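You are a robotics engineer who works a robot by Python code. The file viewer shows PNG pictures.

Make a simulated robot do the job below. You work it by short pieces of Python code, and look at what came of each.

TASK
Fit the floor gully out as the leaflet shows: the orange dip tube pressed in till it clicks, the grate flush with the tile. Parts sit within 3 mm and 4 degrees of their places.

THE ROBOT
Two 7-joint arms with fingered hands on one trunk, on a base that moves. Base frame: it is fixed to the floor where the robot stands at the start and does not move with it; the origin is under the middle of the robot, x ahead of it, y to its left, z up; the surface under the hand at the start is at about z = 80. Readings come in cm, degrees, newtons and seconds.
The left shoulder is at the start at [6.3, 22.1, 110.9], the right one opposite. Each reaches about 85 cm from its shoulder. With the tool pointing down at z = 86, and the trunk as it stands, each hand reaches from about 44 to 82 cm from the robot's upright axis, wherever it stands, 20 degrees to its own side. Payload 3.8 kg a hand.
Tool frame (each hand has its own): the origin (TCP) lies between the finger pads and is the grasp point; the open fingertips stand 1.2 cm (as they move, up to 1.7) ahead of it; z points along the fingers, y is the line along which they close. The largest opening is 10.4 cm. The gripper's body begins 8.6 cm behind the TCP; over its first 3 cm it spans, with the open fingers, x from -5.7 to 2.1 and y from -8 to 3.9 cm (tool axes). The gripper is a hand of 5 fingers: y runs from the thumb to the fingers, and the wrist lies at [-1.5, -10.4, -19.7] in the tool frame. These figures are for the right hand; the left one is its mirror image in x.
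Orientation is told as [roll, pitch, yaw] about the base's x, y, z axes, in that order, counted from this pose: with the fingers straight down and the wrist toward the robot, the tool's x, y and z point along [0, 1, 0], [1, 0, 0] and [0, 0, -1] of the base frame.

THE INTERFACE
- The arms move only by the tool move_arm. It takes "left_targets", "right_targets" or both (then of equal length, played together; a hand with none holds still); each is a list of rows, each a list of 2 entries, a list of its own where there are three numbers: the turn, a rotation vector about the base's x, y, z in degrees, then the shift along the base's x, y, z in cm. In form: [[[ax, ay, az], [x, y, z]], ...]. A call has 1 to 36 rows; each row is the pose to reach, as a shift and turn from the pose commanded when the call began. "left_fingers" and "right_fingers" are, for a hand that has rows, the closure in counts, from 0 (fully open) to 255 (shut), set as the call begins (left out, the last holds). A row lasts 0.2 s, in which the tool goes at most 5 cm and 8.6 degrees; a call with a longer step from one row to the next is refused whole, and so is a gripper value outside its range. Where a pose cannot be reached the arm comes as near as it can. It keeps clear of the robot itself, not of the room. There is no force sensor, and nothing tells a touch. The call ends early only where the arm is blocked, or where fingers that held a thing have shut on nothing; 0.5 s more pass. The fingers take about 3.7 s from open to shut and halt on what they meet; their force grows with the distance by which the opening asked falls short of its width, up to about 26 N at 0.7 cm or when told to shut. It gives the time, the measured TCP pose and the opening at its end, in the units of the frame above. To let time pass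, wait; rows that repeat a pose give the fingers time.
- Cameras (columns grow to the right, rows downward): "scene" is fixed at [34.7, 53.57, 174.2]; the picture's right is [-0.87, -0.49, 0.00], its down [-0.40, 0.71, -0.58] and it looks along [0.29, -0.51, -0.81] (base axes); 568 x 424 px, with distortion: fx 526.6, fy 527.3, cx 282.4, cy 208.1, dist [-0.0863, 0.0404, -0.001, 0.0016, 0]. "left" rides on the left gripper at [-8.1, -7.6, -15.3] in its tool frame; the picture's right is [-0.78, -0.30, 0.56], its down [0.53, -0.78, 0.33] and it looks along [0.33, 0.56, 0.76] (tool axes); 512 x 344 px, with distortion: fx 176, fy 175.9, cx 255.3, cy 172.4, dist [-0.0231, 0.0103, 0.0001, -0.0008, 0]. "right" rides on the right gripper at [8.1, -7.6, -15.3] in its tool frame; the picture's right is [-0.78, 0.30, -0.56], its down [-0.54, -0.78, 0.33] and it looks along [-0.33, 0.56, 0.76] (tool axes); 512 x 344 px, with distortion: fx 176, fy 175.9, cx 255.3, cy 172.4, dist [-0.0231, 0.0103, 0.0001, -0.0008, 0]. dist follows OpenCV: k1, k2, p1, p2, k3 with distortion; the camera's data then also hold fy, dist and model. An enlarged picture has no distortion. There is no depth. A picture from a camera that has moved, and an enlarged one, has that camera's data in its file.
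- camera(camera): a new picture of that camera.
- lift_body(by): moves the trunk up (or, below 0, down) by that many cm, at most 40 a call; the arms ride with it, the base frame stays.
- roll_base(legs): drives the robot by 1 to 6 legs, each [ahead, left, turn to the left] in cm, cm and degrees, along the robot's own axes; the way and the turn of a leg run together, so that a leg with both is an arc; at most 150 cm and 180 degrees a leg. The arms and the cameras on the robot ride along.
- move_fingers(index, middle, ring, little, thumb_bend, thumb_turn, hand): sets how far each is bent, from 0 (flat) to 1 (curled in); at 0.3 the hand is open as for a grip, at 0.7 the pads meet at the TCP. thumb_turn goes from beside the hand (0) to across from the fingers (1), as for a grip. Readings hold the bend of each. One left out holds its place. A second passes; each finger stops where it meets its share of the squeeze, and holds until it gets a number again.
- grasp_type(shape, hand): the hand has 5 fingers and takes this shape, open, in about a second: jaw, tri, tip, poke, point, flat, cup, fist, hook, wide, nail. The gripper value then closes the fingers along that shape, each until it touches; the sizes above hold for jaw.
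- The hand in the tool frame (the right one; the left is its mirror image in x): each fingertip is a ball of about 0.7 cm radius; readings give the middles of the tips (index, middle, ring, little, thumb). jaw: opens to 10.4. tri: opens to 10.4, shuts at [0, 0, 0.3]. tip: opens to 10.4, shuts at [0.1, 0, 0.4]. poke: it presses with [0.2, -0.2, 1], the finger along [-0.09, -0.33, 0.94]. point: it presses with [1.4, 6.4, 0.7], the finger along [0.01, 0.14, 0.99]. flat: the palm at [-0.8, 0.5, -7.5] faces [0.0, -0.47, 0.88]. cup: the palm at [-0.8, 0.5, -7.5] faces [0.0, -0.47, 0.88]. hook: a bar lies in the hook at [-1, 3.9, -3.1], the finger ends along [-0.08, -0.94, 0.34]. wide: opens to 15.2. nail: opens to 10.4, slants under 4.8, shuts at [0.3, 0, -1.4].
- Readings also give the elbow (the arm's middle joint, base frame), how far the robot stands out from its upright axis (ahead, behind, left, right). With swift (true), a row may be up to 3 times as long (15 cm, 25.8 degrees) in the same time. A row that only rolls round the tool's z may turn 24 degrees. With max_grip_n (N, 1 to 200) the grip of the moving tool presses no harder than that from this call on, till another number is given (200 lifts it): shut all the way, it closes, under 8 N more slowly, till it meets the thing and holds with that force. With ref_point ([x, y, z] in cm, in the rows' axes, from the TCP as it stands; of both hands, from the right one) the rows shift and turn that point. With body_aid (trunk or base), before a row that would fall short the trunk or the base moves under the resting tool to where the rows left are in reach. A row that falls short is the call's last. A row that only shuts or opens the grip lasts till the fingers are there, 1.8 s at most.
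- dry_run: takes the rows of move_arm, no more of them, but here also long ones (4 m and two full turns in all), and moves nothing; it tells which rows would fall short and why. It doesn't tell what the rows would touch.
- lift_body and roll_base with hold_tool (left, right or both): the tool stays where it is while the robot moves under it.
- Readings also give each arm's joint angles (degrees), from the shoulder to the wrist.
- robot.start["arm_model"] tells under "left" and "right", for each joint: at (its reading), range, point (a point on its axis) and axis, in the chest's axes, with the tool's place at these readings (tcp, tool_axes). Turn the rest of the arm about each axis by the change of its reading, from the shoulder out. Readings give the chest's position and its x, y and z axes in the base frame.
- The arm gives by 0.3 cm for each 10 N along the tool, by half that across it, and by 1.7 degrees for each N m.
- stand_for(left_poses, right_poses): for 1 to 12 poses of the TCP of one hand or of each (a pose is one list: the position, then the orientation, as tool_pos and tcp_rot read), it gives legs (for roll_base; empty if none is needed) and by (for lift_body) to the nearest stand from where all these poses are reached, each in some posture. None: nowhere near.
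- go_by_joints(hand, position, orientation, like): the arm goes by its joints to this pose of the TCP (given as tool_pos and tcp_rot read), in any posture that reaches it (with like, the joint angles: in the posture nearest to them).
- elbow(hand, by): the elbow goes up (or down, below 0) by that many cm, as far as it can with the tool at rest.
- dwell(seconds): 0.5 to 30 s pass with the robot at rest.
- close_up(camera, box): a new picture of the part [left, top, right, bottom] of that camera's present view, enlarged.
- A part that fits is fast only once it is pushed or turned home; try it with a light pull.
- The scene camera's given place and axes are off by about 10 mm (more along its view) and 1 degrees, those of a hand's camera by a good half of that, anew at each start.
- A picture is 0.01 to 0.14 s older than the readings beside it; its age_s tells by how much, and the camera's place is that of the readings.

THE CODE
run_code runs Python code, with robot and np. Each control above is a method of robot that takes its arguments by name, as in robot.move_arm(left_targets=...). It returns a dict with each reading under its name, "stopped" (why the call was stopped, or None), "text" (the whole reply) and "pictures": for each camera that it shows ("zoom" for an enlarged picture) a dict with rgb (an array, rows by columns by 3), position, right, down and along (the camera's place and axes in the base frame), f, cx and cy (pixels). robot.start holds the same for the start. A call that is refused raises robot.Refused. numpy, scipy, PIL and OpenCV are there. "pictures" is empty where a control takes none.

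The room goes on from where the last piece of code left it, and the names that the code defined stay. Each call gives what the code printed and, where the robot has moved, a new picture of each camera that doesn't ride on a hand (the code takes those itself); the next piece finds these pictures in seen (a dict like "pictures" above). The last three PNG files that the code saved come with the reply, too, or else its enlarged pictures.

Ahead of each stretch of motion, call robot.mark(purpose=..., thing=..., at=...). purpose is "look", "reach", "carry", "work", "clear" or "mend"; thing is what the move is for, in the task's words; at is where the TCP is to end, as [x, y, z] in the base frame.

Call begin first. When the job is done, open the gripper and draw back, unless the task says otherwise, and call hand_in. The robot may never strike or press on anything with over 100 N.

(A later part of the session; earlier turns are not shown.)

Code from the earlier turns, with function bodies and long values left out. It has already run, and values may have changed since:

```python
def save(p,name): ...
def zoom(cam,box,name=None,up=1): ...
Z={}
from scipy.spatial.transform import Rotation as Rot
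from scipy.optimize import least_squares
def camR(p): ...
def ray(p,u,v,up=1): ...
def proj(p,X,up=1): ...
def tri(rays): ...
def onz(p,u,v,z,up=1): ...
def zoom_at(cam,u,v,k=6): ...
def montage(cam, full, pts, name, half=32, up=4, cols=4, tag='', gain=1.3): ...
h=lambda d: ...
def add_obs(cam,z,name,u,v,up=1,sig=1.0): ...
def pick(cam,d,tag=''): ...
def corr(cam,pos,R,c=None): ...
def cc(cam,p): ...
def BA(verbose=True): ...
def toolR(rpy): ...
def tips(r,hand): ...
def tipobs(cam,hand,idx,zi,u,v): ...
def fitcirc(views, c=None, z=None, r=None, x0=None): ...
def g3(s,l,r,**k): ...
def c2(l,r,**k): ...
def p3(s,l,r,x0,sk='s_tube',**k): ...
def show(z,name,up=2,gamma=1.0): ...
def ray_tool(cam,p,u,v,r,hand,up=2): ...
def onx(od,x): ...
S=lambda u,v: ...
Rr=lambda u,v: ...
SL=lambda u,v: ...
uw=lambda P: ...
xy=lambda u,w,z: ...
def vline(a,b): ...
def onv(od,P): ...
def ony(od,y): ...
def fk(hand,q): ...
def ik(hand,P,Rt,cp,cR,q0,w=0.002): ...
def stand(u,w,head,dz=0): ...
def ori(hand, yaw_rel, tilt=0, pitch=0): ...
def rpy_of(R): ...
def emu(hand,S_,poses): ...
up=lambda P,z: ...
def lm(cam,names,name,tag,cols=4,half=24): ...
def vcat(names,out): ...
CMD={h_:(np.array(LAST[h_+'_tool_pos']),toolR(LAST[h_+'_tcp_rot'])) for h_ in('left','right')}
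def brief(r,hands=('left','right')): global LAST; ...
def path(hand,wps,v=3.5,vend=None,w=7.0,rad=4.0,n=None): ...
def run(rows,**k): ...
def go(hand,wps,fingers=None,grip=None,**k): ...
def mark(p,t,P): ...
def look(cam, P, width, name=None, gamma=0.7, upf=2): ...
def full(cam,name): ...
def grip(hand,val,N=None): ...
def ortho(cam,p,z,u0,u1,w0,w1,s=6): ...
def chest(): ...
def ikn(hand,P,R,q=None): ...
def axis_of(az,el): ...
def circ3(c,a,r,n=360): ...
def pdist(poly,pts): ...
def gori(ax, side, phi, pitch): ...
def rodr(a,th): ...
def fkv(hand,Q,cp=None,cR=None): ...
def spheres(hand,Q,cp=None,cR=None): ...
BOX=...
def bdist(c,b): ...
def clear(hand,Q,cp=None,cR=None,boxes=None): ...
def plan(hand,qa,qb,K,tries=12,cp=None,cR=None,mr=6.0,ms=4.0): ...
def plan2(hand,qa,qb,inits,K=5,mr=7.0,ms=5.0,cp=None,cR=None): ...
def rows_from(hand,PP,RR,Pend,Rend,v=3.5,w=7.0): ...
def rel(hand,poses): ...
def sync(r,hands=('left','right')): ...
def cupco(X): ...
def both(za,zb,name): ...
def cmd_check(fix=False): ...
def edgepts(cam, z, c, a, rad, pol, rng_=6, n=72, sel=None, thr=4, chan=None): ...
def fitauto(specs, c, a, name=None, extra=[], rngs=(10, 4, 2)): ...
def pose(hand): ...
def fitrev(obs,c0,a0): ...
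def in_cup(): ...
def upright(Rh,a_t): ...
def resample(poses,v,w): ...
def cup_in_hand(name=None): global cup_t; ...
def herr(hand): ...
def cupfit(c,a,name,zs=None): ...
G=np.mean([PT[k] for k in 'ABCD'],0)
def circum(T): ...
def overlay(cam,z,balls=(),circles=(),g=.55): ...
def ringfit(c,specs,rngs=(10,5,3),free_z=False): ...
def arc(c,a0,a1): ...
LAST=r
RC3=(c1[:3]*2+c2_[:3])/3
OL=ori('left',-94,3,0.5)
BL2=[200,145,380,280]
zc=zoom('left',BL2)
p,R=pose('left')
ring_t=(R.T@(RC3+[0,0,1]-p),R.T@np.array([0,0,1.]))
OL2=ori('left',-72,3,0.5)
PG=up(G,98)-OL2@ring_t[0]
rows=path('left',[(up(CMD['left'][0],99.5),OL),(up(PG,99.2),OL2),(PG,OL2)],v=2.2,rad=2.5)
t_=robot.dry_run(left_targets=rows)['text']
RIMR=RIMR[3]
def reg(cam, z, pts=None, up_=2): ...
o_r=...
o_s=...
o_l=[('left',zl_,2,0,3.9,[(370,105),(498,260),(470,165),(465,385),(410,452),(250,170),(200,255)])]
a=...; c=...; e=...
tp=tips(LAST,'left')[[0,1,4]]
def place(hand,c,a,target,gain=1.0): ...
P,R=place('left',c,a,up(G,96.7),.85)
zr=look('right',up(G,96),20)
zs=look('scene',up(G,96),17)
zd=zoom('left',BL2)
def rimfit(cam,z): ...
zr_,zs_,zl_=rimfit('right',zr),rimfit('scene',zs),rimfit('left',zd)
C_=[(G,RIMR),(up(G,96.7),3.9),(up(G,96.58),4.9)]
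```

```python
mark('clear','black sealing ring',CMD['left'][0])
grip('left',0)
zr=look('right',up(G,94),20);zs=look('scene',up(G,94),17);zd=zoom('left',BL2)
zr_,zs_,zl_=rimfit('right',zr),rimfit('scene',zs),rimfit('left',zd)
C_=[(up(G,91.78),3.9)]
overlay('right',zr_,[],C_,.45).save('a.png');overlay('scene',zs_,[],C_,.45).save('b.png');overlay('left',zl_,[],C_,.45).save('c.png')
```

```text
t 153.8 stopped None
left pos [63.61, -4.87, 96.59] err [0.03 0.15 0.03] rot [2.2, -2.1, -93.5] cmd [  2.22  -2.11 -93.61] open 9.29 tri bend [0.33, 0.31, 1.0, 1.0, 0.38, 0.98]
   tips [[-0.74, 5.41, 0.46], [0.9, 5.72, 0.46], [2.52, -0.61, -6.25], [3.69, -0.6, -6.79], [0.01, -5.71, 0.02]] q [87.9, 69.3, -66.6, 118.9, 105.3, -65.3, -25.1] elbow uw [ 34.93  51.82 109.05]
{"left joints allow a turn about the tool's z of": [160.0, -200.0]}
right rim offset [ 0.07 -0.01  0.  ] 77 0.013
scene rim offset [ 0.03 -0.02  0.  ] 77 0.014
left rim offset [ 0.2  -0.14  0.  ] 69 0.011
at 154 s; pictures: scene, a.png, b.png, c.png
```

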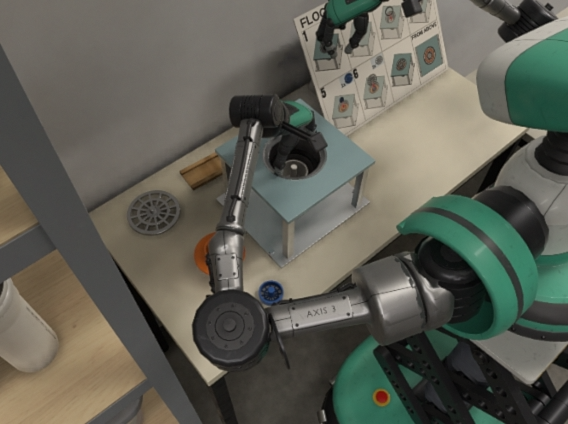

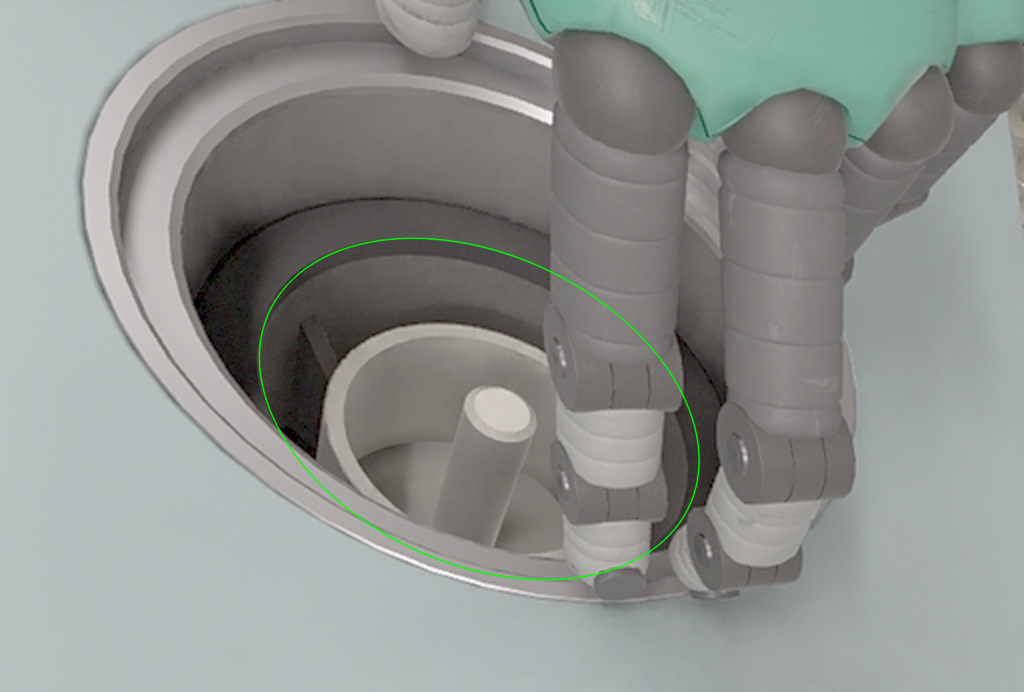

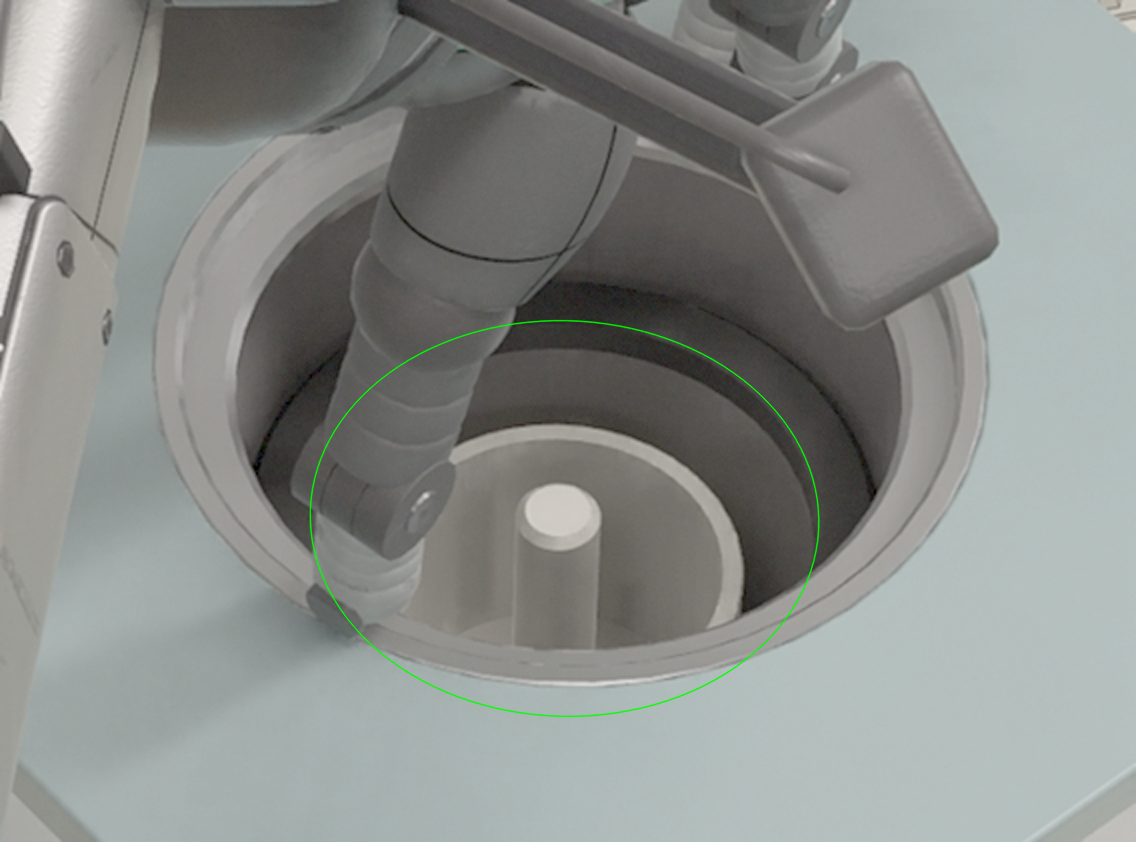

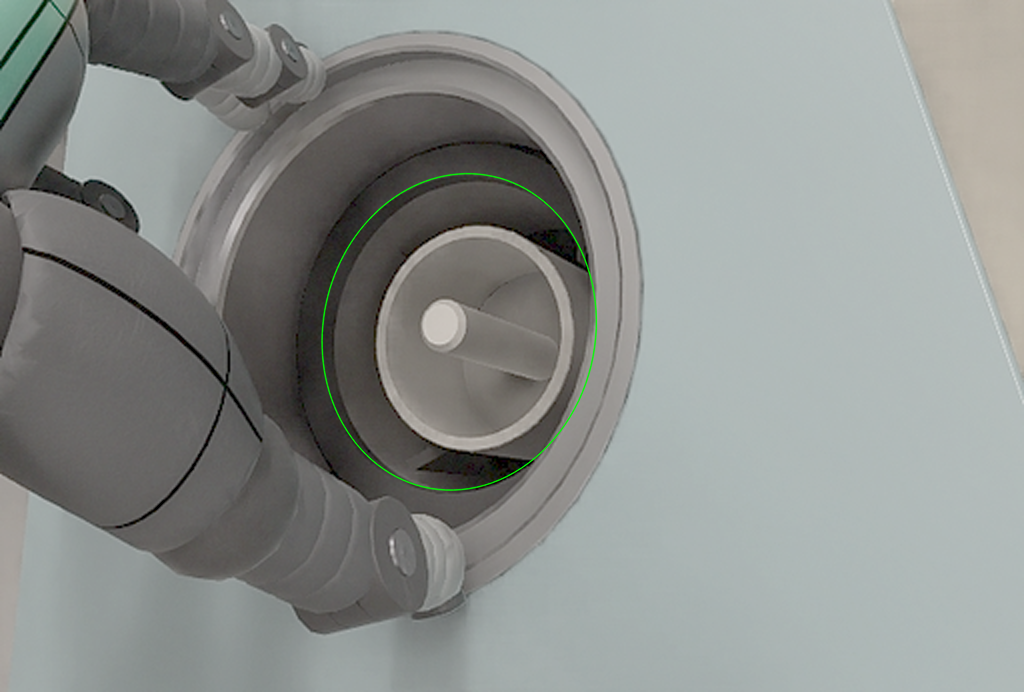

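```python
T,e=p3([(192,240),(340,107),(487,230),(340,361)],[(359,365),(466,342),(420,302),(405,407)],[(354,150),(425,108),(562,203),(490,243)],[69,15,86,3]);print('collar top',T,e,uw(T[:3]))
OT=ori('left',-45,3,0.7)
HS=np.array([[0,5,0,1.5],[0,-5,0,1.5],[-1.5,3,-6,4],[-1.5,-1,-10,4.5],[-1.5,-5.5,-14.5,4.5],[8.6,-8.4,-16.4,2.7],[4,-9,-18,2.5]])
def check(hand,rows,lim=5):
    q=np.array(LAST[hand+'_joint angles']);Qs=[]
    for rw in rows[::2]+rows[-1:]:
        q,e,_=ik(hand,CMD[hand][0]+rw[1],Rot.from_rotvec(rw[0],degrees=True).as_matrix()@CMD[hand][1],*chest(),q);Qs.append(q)
    print('end q',q.round(),{k:(round(float(v.min()),1),tuple(int(i) for i in np.unravel_index(v.argmin(),v.shape))) for k,v in clear(hand,np.array(Qs),boxes=BOX).items() if v.min()<lim})
    t_=robot.dry_run(**{hand+'_targets':rows})['text'];print(len(rows),t_.split(hand+' fingertips')[0]);return t_.startswith('every')
P=up(T,86.62)
rows=path('left',[(up(CMD['left'][0],100),None),(up(P,100),OT),(P+[0,0,3],OT)],v=3.2,rad=3.5)
if check('left',rows):
    mark('reach','orange dip tube',P)
    run({'left':rows},left_fingers=72,max_grip_n=10)
    zl=look('left',T[:3],16,'a.png');zs=look('scene',T[:3],16,'b.png')
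```

```text
collar top [68.77 15.76 86.64  2.85] 0.046 [58.14 39.97 86.64]
end q [ 83. 103. -77. 120. 110. -51. -36.] {'stand': (0.1, (0, 8)), 'shelf': (2.3, (0, 2))}
14 every row is in reach

t 160.3 stopped None
left pos [68.78, 15.66, 89.69] err [ 0.01 -0.1   0.07] rot [3.0, -0.8, -66.5] cmd [  3.    -0.7  -66.64] open 7.4 tri bend [0.41, 0.41, 0.95, 0.96, 0.42, 0.99]
   tips [[-0.83, 4.42, 0.37], [0.81, 4.54, 0.45], [2.54, -0.69, -5.52], [3.75, -0.82, -6.22], [-0.01, -4.53, 0.32]] q [82.2, 103.1, -76.6, 119.8, 110.1, -49.9, -36.2] elbow uw [ 18.69  54.66 112.77]
{"left joints allow a turn about the tool's z of": [160.0, -170.0]}
at 160 s; pictures: scene, a.png, b.png
```

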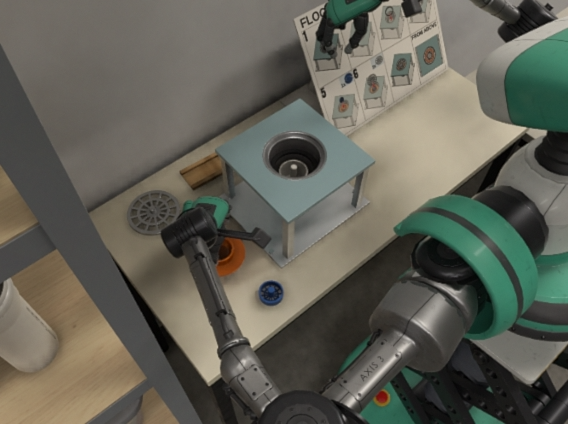

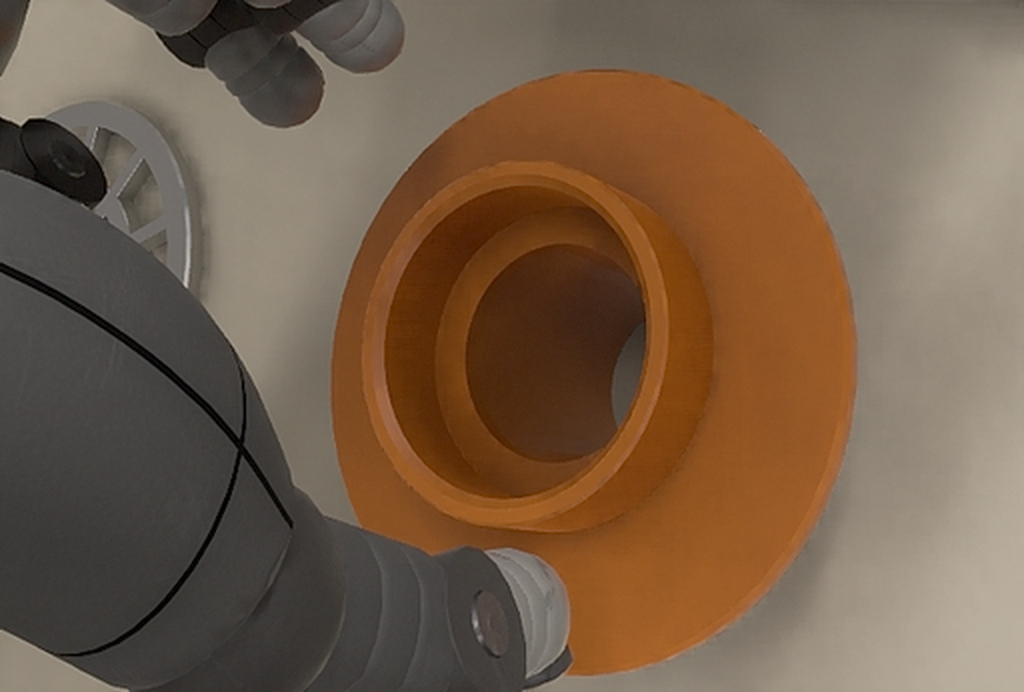

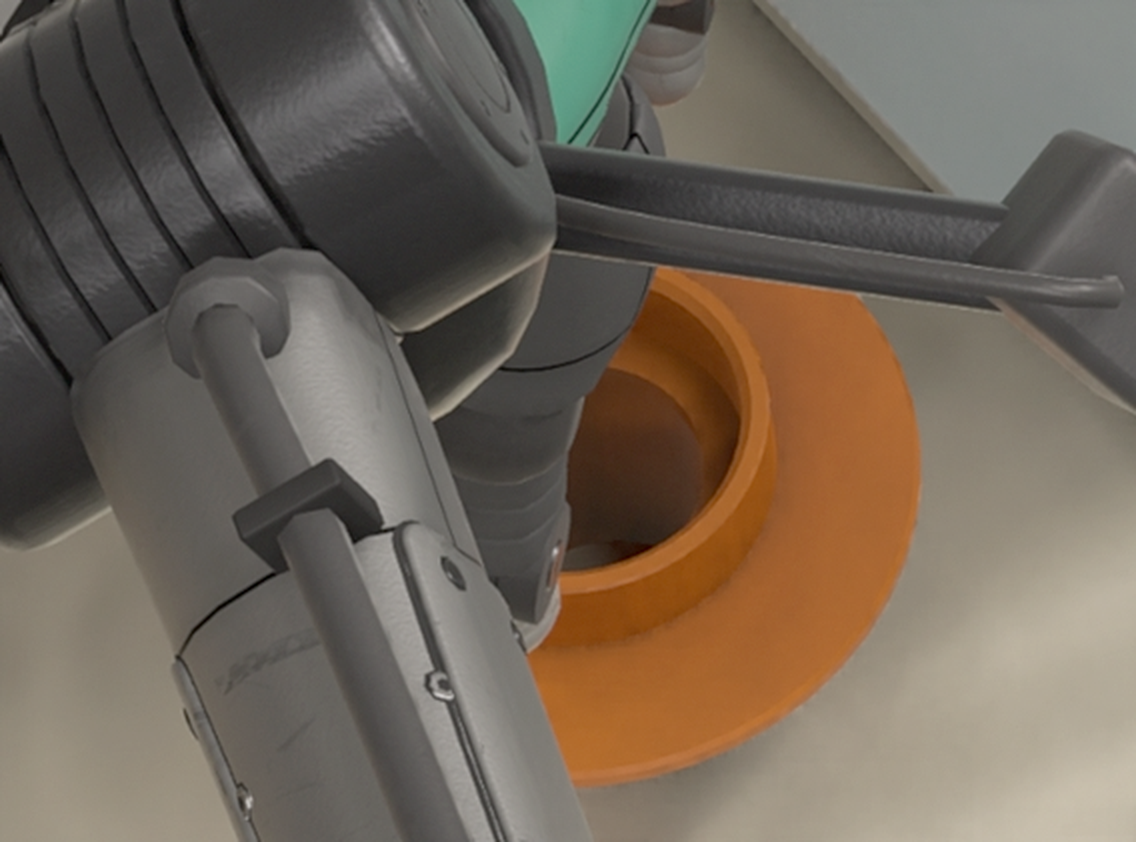

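```python
Z['l_tube']=zl
def tb(l,s,**k): return fitcirc([('left',zl,2,l),('scene',Z['s_tube'],2,s)],x0=T,**k)
T2_,e=tb([(386,350),(530,186),(646,320),(510,497)],[(214,240),(340,127),(467,230),(340,344)]);print('collar in',T2_,e)
print('left only',tb([(386,350),(530,186),(646,320),(510,497)],[],z=86.6))
TC=tb([(386,350),(530,186),(646,320),(510,497)],[],z=86.6)[0]
print('ledge out',tb([(435,365),(565,208),(480,478)],[],c=TC))
print('ledge in',tb([(466,360),(565,244),(555,462)],[],c=TC))
print('tube bot',tb([(612,390),(640,322)],[],c=TC,r=1.8))
print('collar bot',tb([(714,335),(560,532),(660,473),(690,250)],[],c=TC))
print('flange',tb([(331,390),(610,69),(848,345),(580,672),(400,178)],[],c=TC))
print('flange low',tb([(857,345),(790,568)],[],c=TC,r=4.9))
```

```text
collar in [68.86 15.66 86.51  2.45] 0.058
left only (array([68.86, 15.61, 86.6 ,  2.44]), 0.003)
ledge out (array([68.86, 15.61, 85.18,  2.45]), 0.037)
ledge in (array([68.86, 15.61, 85.14,  1.8 ]), 0.006)
tube bot (array([68.86, 15.61, 79.93,  1.8 ]), 0.007)
collar bot (array([68.86, 15.61, 85.38,  2.9 ]), 0.049)
flange (array([68.86, 15.61, 85.11,  4.91]), 0.011)
flange low (array([68.86, 15.61, 84.67,  4.9 ]), 0.021)
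at 160 s; pictures: none, as the robot has not moved
```

```python
TC=np.array([68.81,15.69,86.6])
P=up(TC,86.2)-OT@[0,-.06,.37]
mark('reach','orange dip tube',P)
go('left',[(P-herr('left')*.5,OT)],v=1.3)
tp=tips(LAST,'left')[[0,1,4]];print(tp[:,2],np.linalg.norm((tp-TC)[:,:2],axis=1))
grip('left',255,6)
BL3=[210,160,330,255]
za=zoom('left',BL3)
mark('carry','orange dip tube',up(G,95))
go('left',[(CMD['left'][0]+[0,0,1.0],None)],v=.6)
zb=zoom('left',BL3);both(za,zb,'a.png');show(zb,'b.png',2,.7)
```

```text
t 161.8 stopped None
left pos [68.83, 15.48, 86.38] err [ 0.02 -0.2  -0.15] rot [3.0, -0.8, -66.5] cmd [  3.    -0.7  -66.64] open 7.4 tri bend [0.41, 0.41, 0.95, 0.96, 0.42, 0.99]
   tips [[-0.83, 4.42, 0.37], [0.81, 4.54, 0.45], [2.54, -0.69, -5.52], [3.75, -0.82, -6.22], [-0.01, -4.53, 0.32]] q [79.6, 101.9, -79.4, 119.0, 108.8, -45.2, -37.9] elbow uw [ 19.41  54.79 112.44]
{"left joints allow a turn about the tool's z of": [160.0, -170.0]}
[86.03 86.04 86.  ] [4.71 4.81 4.32]
t 163.6 stopped None
left pos [68.84, 15.48, 86.39] err [ 0.03 -0.2  -0.14] rot [3.0, -0.8, -66.5] cmd [  3.    -0.7  -66.64] open 4.99 tri bend [0.51, 0.51, 0.98, 0.99, 0.5, 1.0]
   tips [[-0.93, 3.15, 0.44], [0.94, 3.03, 0.39], [2.52, -0.6, -5.99], [3.59, -0.85, -6.61], [0.01, -3.36, 0.3]] q [79.6, 101.9, -79.4, 119.0, 108.8, -45.2, -37.8] elbow uw [ 19.3   54.74 112.25]
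{"left joints allow a turn about the tool's z of": [160.0, -170.0]}
t 164.9 stopped None
left pos [68.87, 15.59, 87.54] err [ 0.06 -0.09  0.01] rot [3.0, -0.8, -66.5] cmd [  3.    -0.7  -66.64] open 5.02 tri bend [0.51, 0.51, 1.0, 1.0, 0.5, 1.0]
   tips [[-0.93, 3.15, 0.44], [0.94, 3.03, 0.39], [2.57, -0.52, -6.46], [3.69, -0.62, -7.06], [0.01, -3.36, 0.3]] q [80.2, 102.5, -78.2, 119.3, 109.4, -46.8, -37.5] elbow uw [ 19.    54.46 112.43]
{"left joints allow a turn about the tool's z of": [160.0, -170.0]}
at 165 s; pictures: scene, a.png, b.png
```

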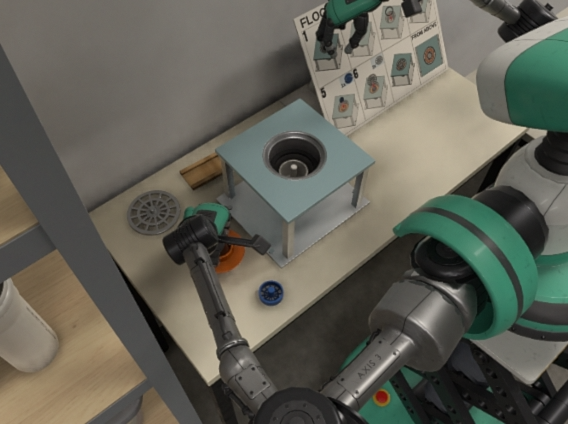

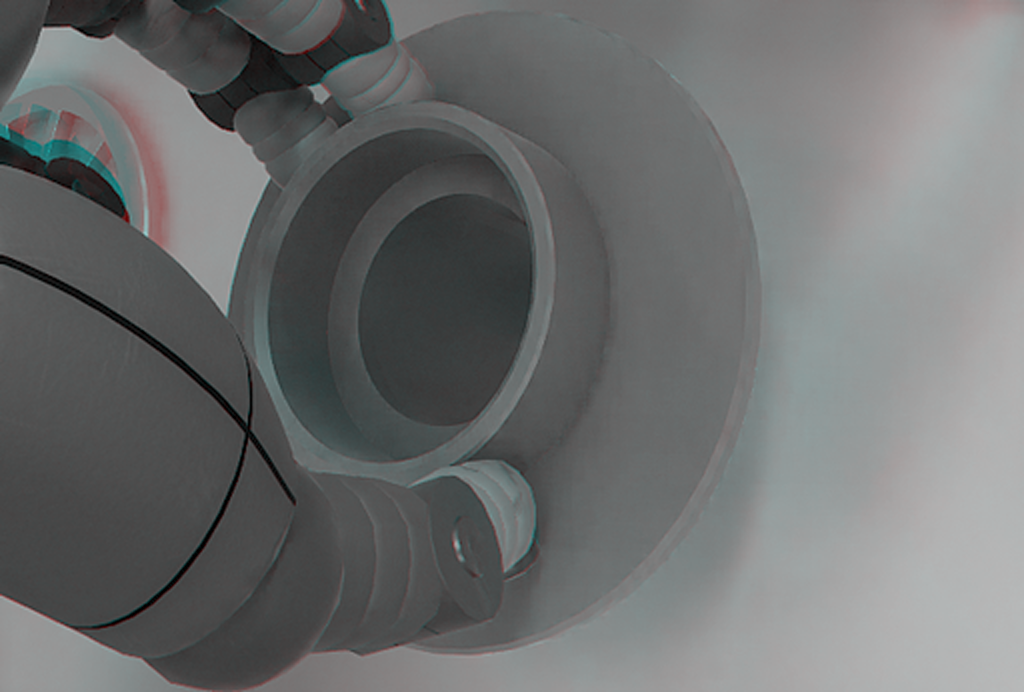

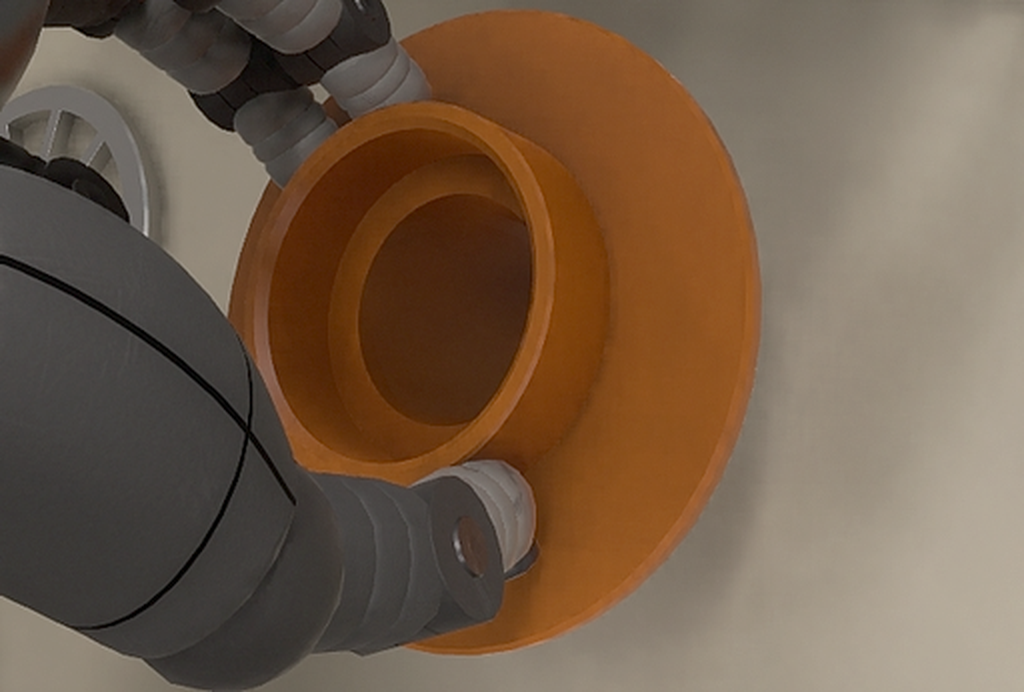

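```python
p=full('scene','a.png'); p=full('left','b.png'); p=full('right','c.png')
```

```text
at 165 s; pictures: a.png, b.png, c.png
```

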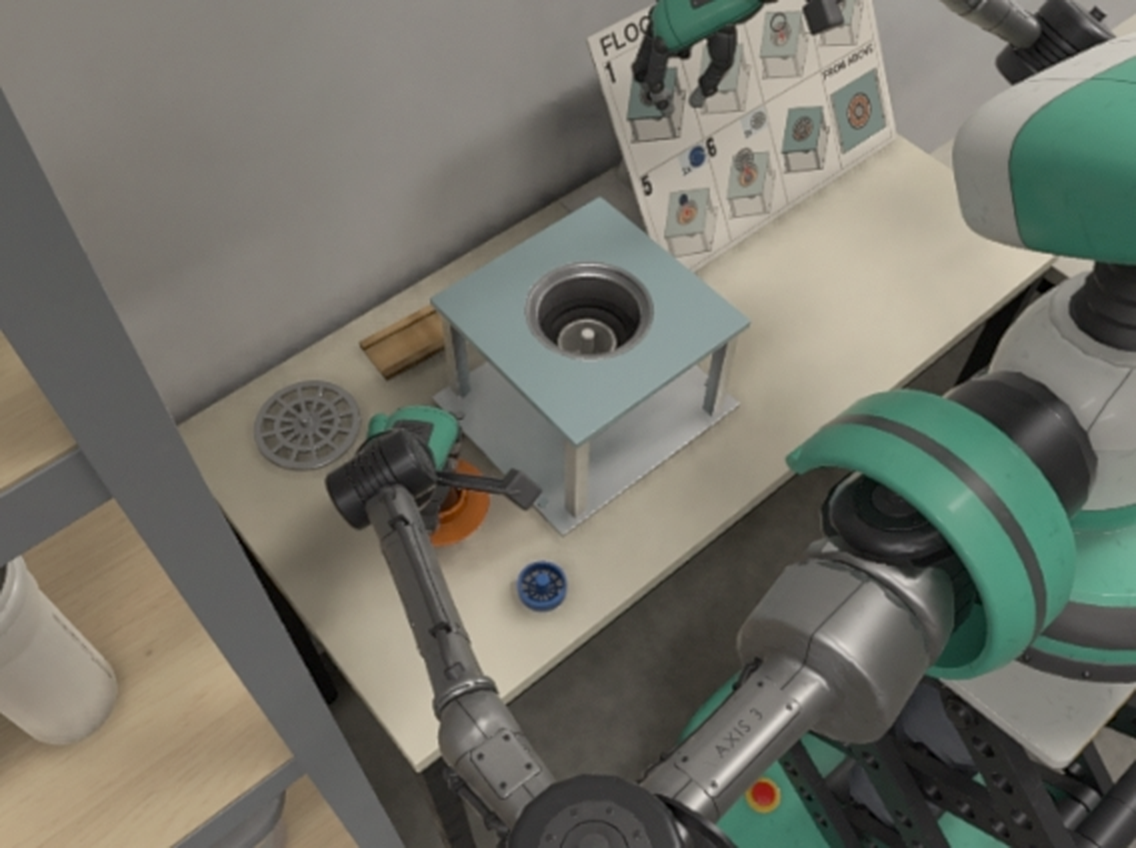

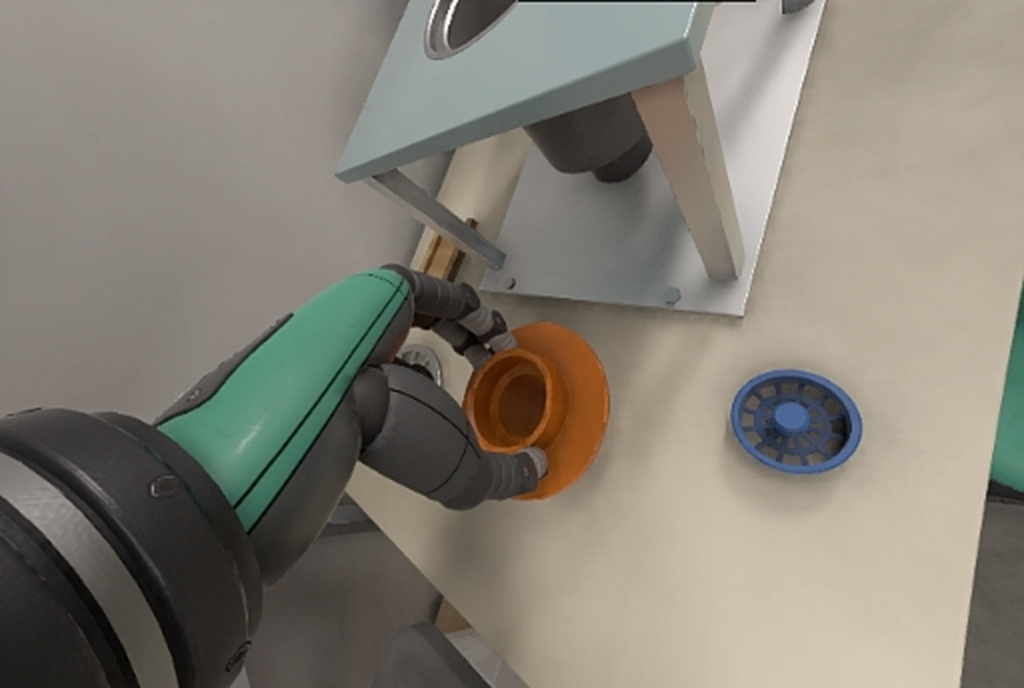

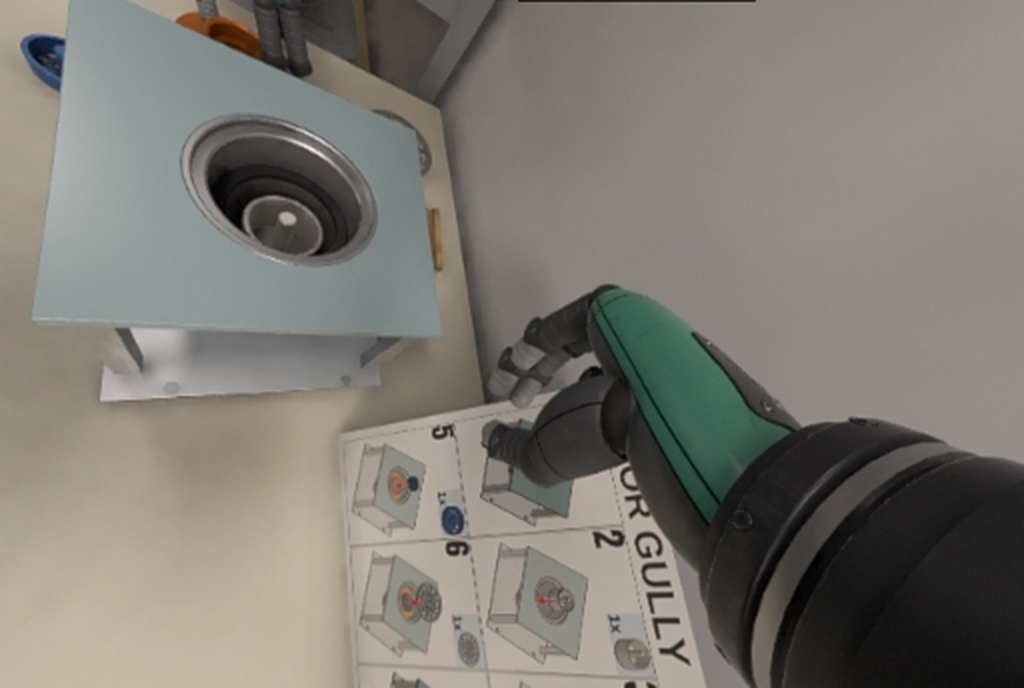

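```python
P0=CMD['left'][0].copy()
PG=np.array([G[0],G[1],99.2])
wps=[(up(P0,105.5) if False else np.array([P0[0],P0[1],105.5]),None),(np.array([G[0],G[1],105.0]),None),(PG,None)]
rows=path('left',wps,v=2.2,rad=3.5)
for rw in rows:
    P=P0+rw[1]; print(np.round(uw(P),1),round(P[2],1), 'bottom',round(P[2]-6.5,1),'dist',round(np.linalg.norm(P[:2]-G[:2]),1))
check('left',rows)
for h_,P,R in (('left',PG,CMD['left'][1]),('right',*CMD['right'])):
    print(h_,P+R@np.array([-8.1 if h_=='left' else 8.1,-7.6,-15.3]))
```

```text
[58.2 39.9 88.1] 88.1 bottom 81.6 dist 21.3
[58.2 39.9 89.7] 89.7 bottom 83.2 dist 21.3
[58.2 39.9 91.9] 91.9 bottom 85.4 dist 21.3
[58.2 39.9 94.1] 94.1 bottom 87.6 dist 21.3
[58.2 39.9 96.3] 96.3 bottom 89.8 dist 21.3
[58.2 39.9 98.5] 98.5 bottom 92.0 dist 21.3
[ 58.2  39.9 100.7] 100.7 bottom 94.2 dist 21.3
[ 58.2  39.9 102.8] 102.8 bottom 96.3 dist 21.2
[ 58.3  39.2 104.4] 104.4 bottom 97.9 dist 20.6
[ 58.5  37.9 105.2] 105.2 bottom 98.7 dist 19.2
[ 58.7  35.9 105.4] 105.4 bottom 98.9 dist 17.3
[ 59.   33.8 105.4] 105.4 bottom 98.9 dist 15.1
[ 59.3  31.6 105.3] 105.3 bottom 98.8 dist 12.9
[ 59.6  29.4 105.3] 105.3 bottom 98.8 dist 10.7
[ 59.9  27.2 105.2] 105.2 bottom 98.7 dist 8.5
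[ 60.2  25.1 105.1] 105.1 bottom 98.6 dist 6.3
[ 60.4  22.9 105.1] 105.1 bottom 98.6 dist 4.1
[ 60.7  20.8 105. ] 105.0 bottom 98.5 dist 2.0
[ 60.9  19.4 104.1] 104.1 bottom 97.6 dist 0.6
[ 61.   18.9 102.5] 102.5 bottom 96.0 dist 0.0
[ 61.   18.8 100.7] 100.7 bottom 94.2 dist 0.0
[61.  18.8 99.6] 99.6 bottom 93.1 dist 0.0
[61.  18.8 99.2] 99.2 bottom 92.7 dist 0.0
end q [ 91.  70. -64. 128.  87. -69.  13.] {'stand': (2.1, (12, 8)), 'shelf': (2.2, (9, 2))}
23 every row is in reach

left [ 52.38  -1.31 113.96]
right [ 52.49 -21.52 120.37]
at 165 s; pictures: scene
```

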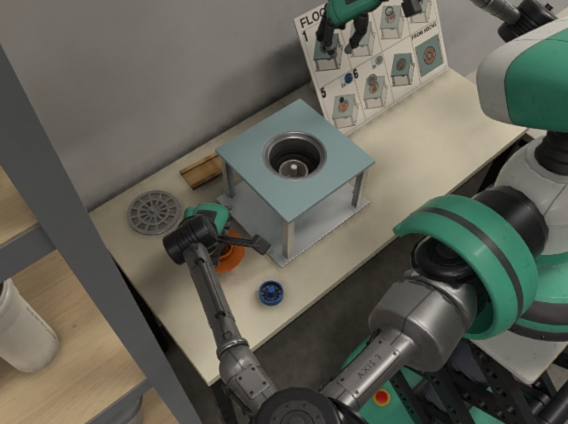

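```python
print(BOX)
mark('carry','orange dip tube',[G[0],G[1],95.0])
r=run({'left':rows})
zc=zoom('left',BL3); both(zb,zc,'a.png')
zl=look('left',[G[0],G[1],97],20,'b.png'); zr=look('right',[G[0],G[1],96.5],20,'c.png')
print(herr('left'))
```

```text
{'table': ([41, -41.6, 72], [87, 56, 80]), 'leg': ([41, -42, 0], [46, -37, 75]), 'side': ([-6, -120, 66], [65, -43.4, 75]), 'sideleg': ([-5, -49, 0], [1, -43.4, 70]), 'leaf': ([74, -44, 80], [87, 2, 107]), 'stand': ([50, 7, 80], [72, 30, 95.5]), 'wall': ([88, -200, 0], [100, 200, 200]), 'shelf': ([41, 60, 0], [92, 150, 200])}
t 170.0 stopped None
left pos [63.58, -5.05, 99.08] err [-0.05 -0.12 -0.12] rot [3.0, -0.8, -66.4] cmd [  3.    -0.7  -66.64] open 4.96 tri bend [0.51, 0.51, 1.0, 1.0, 0.5, 1.0]
   tips [[-0.93, 3.15, 0.44], [0.94, 3.03, 0.39], [2.49, -0.37, -6.55], [3.73, -0.51, -7.02], [-0.13, -3.39, 0.27]] q [91.0, 69.9, -63.9, 128.1, 86.3, -69.1, 13.5] elbow uw [ 34.71  52.01 109.8 ]
{"left joints allow a turn about the tool's z of": [180.0, -170.0]}
[-0.05 -0.12 -0.12]
at 170 s; pictures: scene, a.png, b.png, c.png
```

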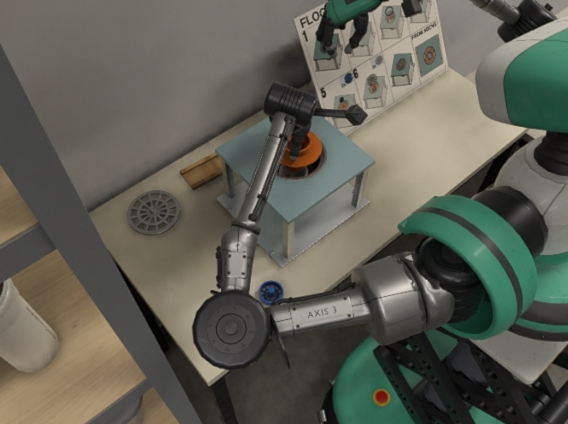

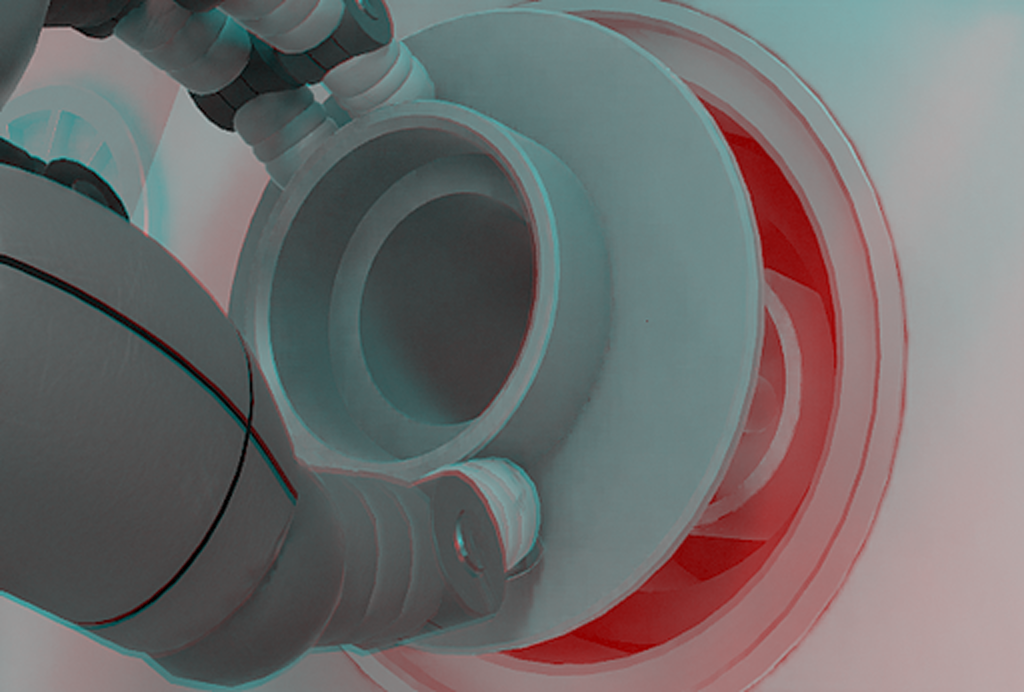

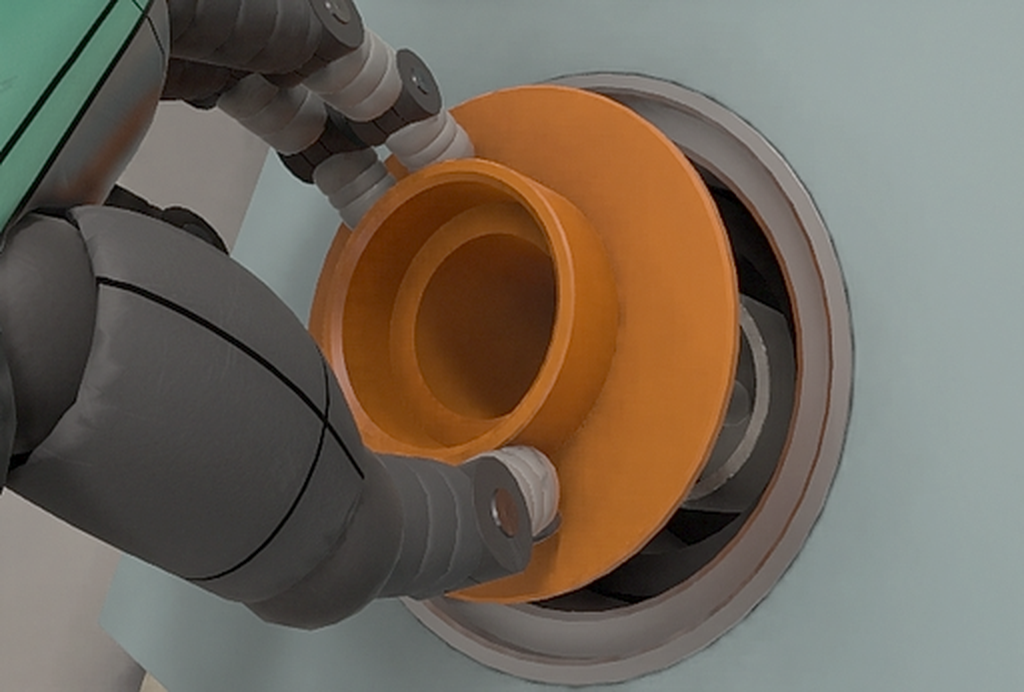

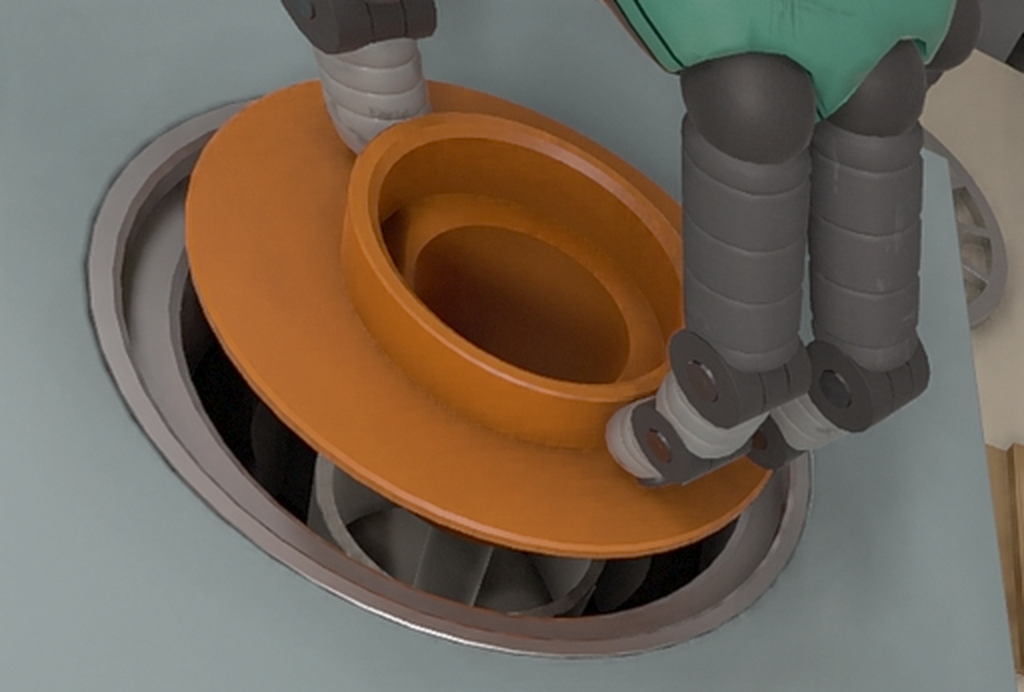

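```python
zs=look('scene',[G[0],G[1],96.5],20)
zl2=rimfit('left',zl); zr2=rimfit('right',zr); zs2=rimfit('scene',zs)
c0=np.array([G[0],G[1],97.8]);a0=np.array([0,0,1.])
OR=[1,-.5,-.5]
def tubefit(zl2,zr2,zs2,c0,name='a.png',flange=True):
    sp=[]
    for cam,z in (('left',zl2),('right',zr2),('scene',zs2)):
        if z is None: continue
        if flange: sp.append((cam,z,-0.1,4.9,-1,dict(n=90,thr=3,chan=OR)))
        if cam!='scene':
            sp.append((cam,z,1.4,2.45,1,dict(n=60,thr=2)))
            sp.append((cam,z,-0.03,1.8,1,dict(n=48,thr=1.5)))
    return fitauto(sp,c0,a0,name)
for s_ in ((zl2,None,None),(None,zr2,None),(zl2,zr2,None),(zl2,zr2,zs2)):
    c,a,e=tubefit(*s_,c0); print(c,c-G,np.degrees(a[:2]),e)
```

```text
left rim offset [ 0.12 -0.11  0.  ] 81 0.025
right rim offset [0.05 0.05 0.  ] 88 0.026
scene rim offset [ 0.05 -0.04  0.  ] 56 0.012
[63.42 -5.06 97.95] [-0.21 -0.13  2.42] [-0.61 -0.75] 0.013
[63.46 -5.25 97.95] [-0.17 -0.32  2.42] [-0.31 -0.25] 0.015
[63.52 -5.11 97.8 ] [-0.11 -0.18  2.28] [-0.79 -0.03] 0.02
[63.52 -5.11 97.8 ] [-0.11 -0.18  2.28] [-0.73 -0.05] 0.018
at 170 s; pictures: none, as the robot has not moved
```

```python
import os;print(os.getcwd())
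c,a,e=tubefit(zl2,zr2,None,c0,'d.png')
for cam,z in (('left',zl2),('right',zr2),('scene',zs2)):
    pts=edgepts(cam,z,c-0.1*a,a,4.9,-1,5,n=90,thr=3,chan=OR)
    print(cam,fitcirc([(cam,z,1,pts)],z=97.7,x0=[*c,4.9]))
V=lambda h_,r_,pol,**k:[(cam,z,1,edgepts(cam,z,c+h_*a,a,r_,pol,3,**k)) for cam,z in (('left',zl2),('right',zr2))]
print(fitcirc(V(-.1,4.9,-1,n=90,thr=5,chan=OR),x0=[*c,4.9]))
print(fitcirc(V(1.4,2.45,1,n=60,thr=3),x0=[*c,2.45]))
print(fitcirc(V(0,1.8,1,n=60,thr=2),x0=[*c,1.8]))
```

```text
/workdir/runs/start0
left (array([63.51, -5.08, 97.7 ,  4.95]), 0.035)
right (array([63.5 , -5.19, 97.7 ,  4.97]), 0.045)
scene (array([63.53, -5.  , 97.7 ,  4.99]), 0.048)
(array([63.56, -5.1 , 97.62,  4.97]), 0.033)
(array([63.52, -5.12, 99.21,  2.46]), 0.032)
(array([63.54, -5.1 , 97.79,  1.78]), 0.037)
at 170 s; pictures: d.png
```

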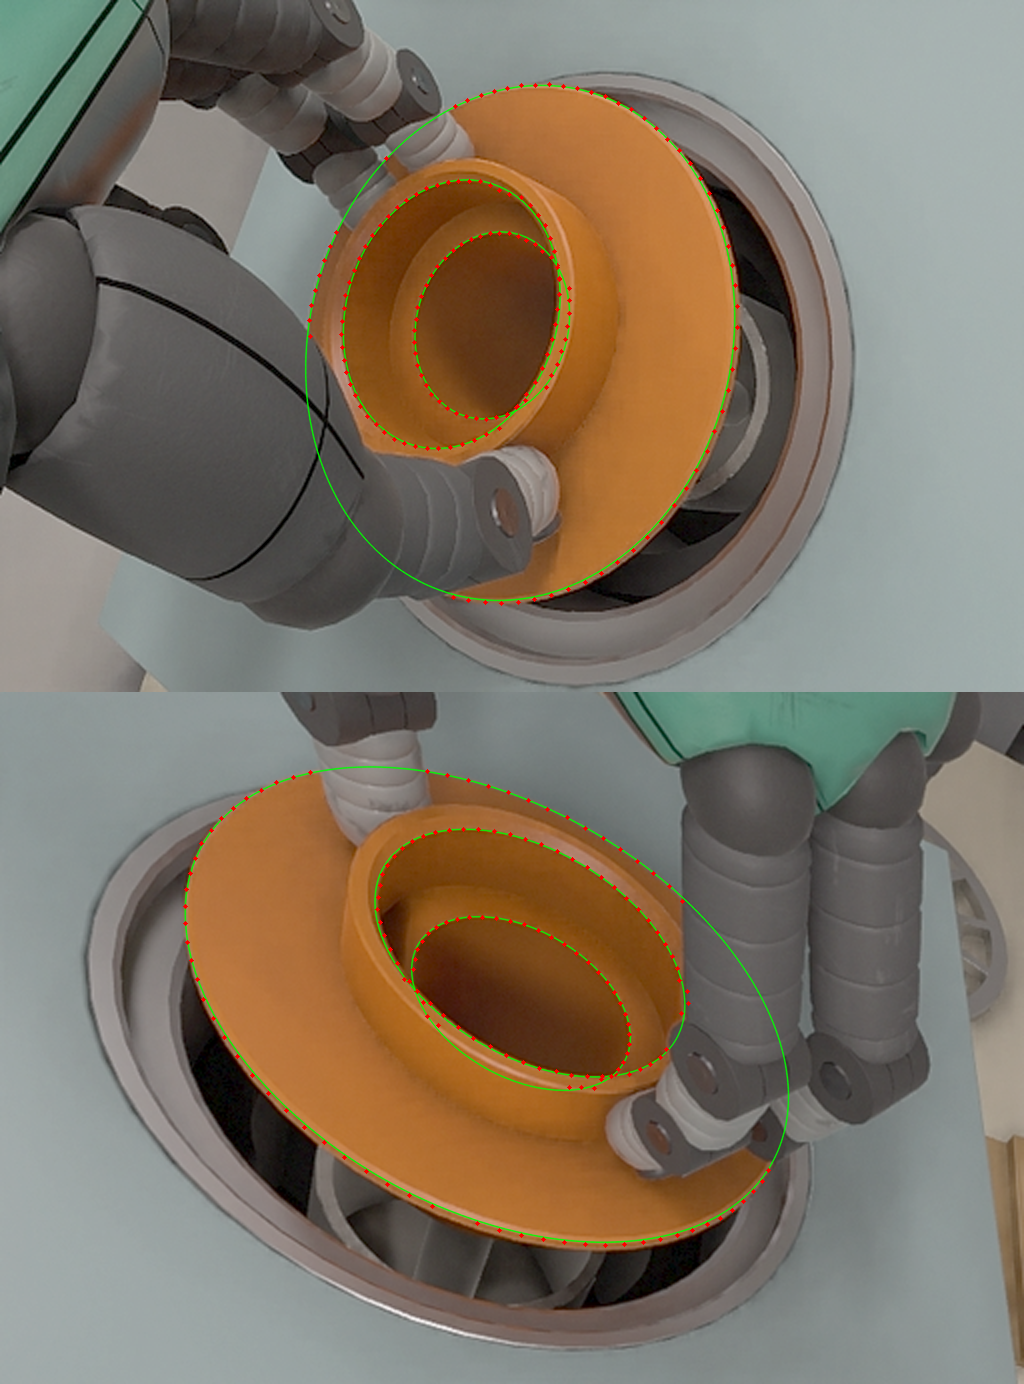

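```python
P1,R1=place('left',c,a,np.array([G[0],G[1],95.8]),gain=0.7)
r=run({'left':path('left',[(P1,R1)],v=1.0)})
def tubeshot(z0,name='d.png',flange=True):
    global zl,zr,zs,zl2,zr2,zs2
    zl=look('left',[G[0],G[1],95.5],20); zr=look('right',[G[0],G[1],95.5],20); zs=look('scene',[G[0],G[1],95.5],20)
    zl2=rimfit('left',zl); zr2=rimfit('right',zr); zs2=rimfit('scene',zs)
    c,a,e=tubefit(zl2,zr2,None,np.array([G[0],G[1],z0]),name,flange); print(c,c-G,np.degrees(a[:2]),e); return c,a
c,a=tubeshot(95.8,'e.png')
```

```text
t 171.5 stopped None
left pos [63.69, -4.8, 97.22] err [-0.06 -0.05  0.02] rot [2.4, -1.0, -66.4] cmd [  2.48  -0.5  -66.63] open 4.96 tri bend [0.51, 0.51, 1.0, 1.0, 0.5, 1.0]
   tips [[-0.93, 3.15, 0.44], [0.94, 3.03, 0.39], [2.49, -0.37, -6.55], [3.73, -0.51, -7.02], [-0.03, -3.39, 0.34]] q [88.4, 71.2, -64.9, 128.7, 84.7, -66.3, 12.8] elbow uw [ 33.96  52.26 109.5 ]
{"left joints allow a turn about the tool's z of": [190.0, -150.0]}
left rim offset [ 0.14 -0.21  0.  ] 82 0.021
right rim offset [ 0.06 -0.02  0.  ] 87 0.02
scene rim offset [0.03 0.   0.  ] 74 0.013
[63.67 -4.88 95.91] [0.04 0.04 0.39] [-0.32 -0.25] 0.019
at 172 s; pictures: scene, e.png
```

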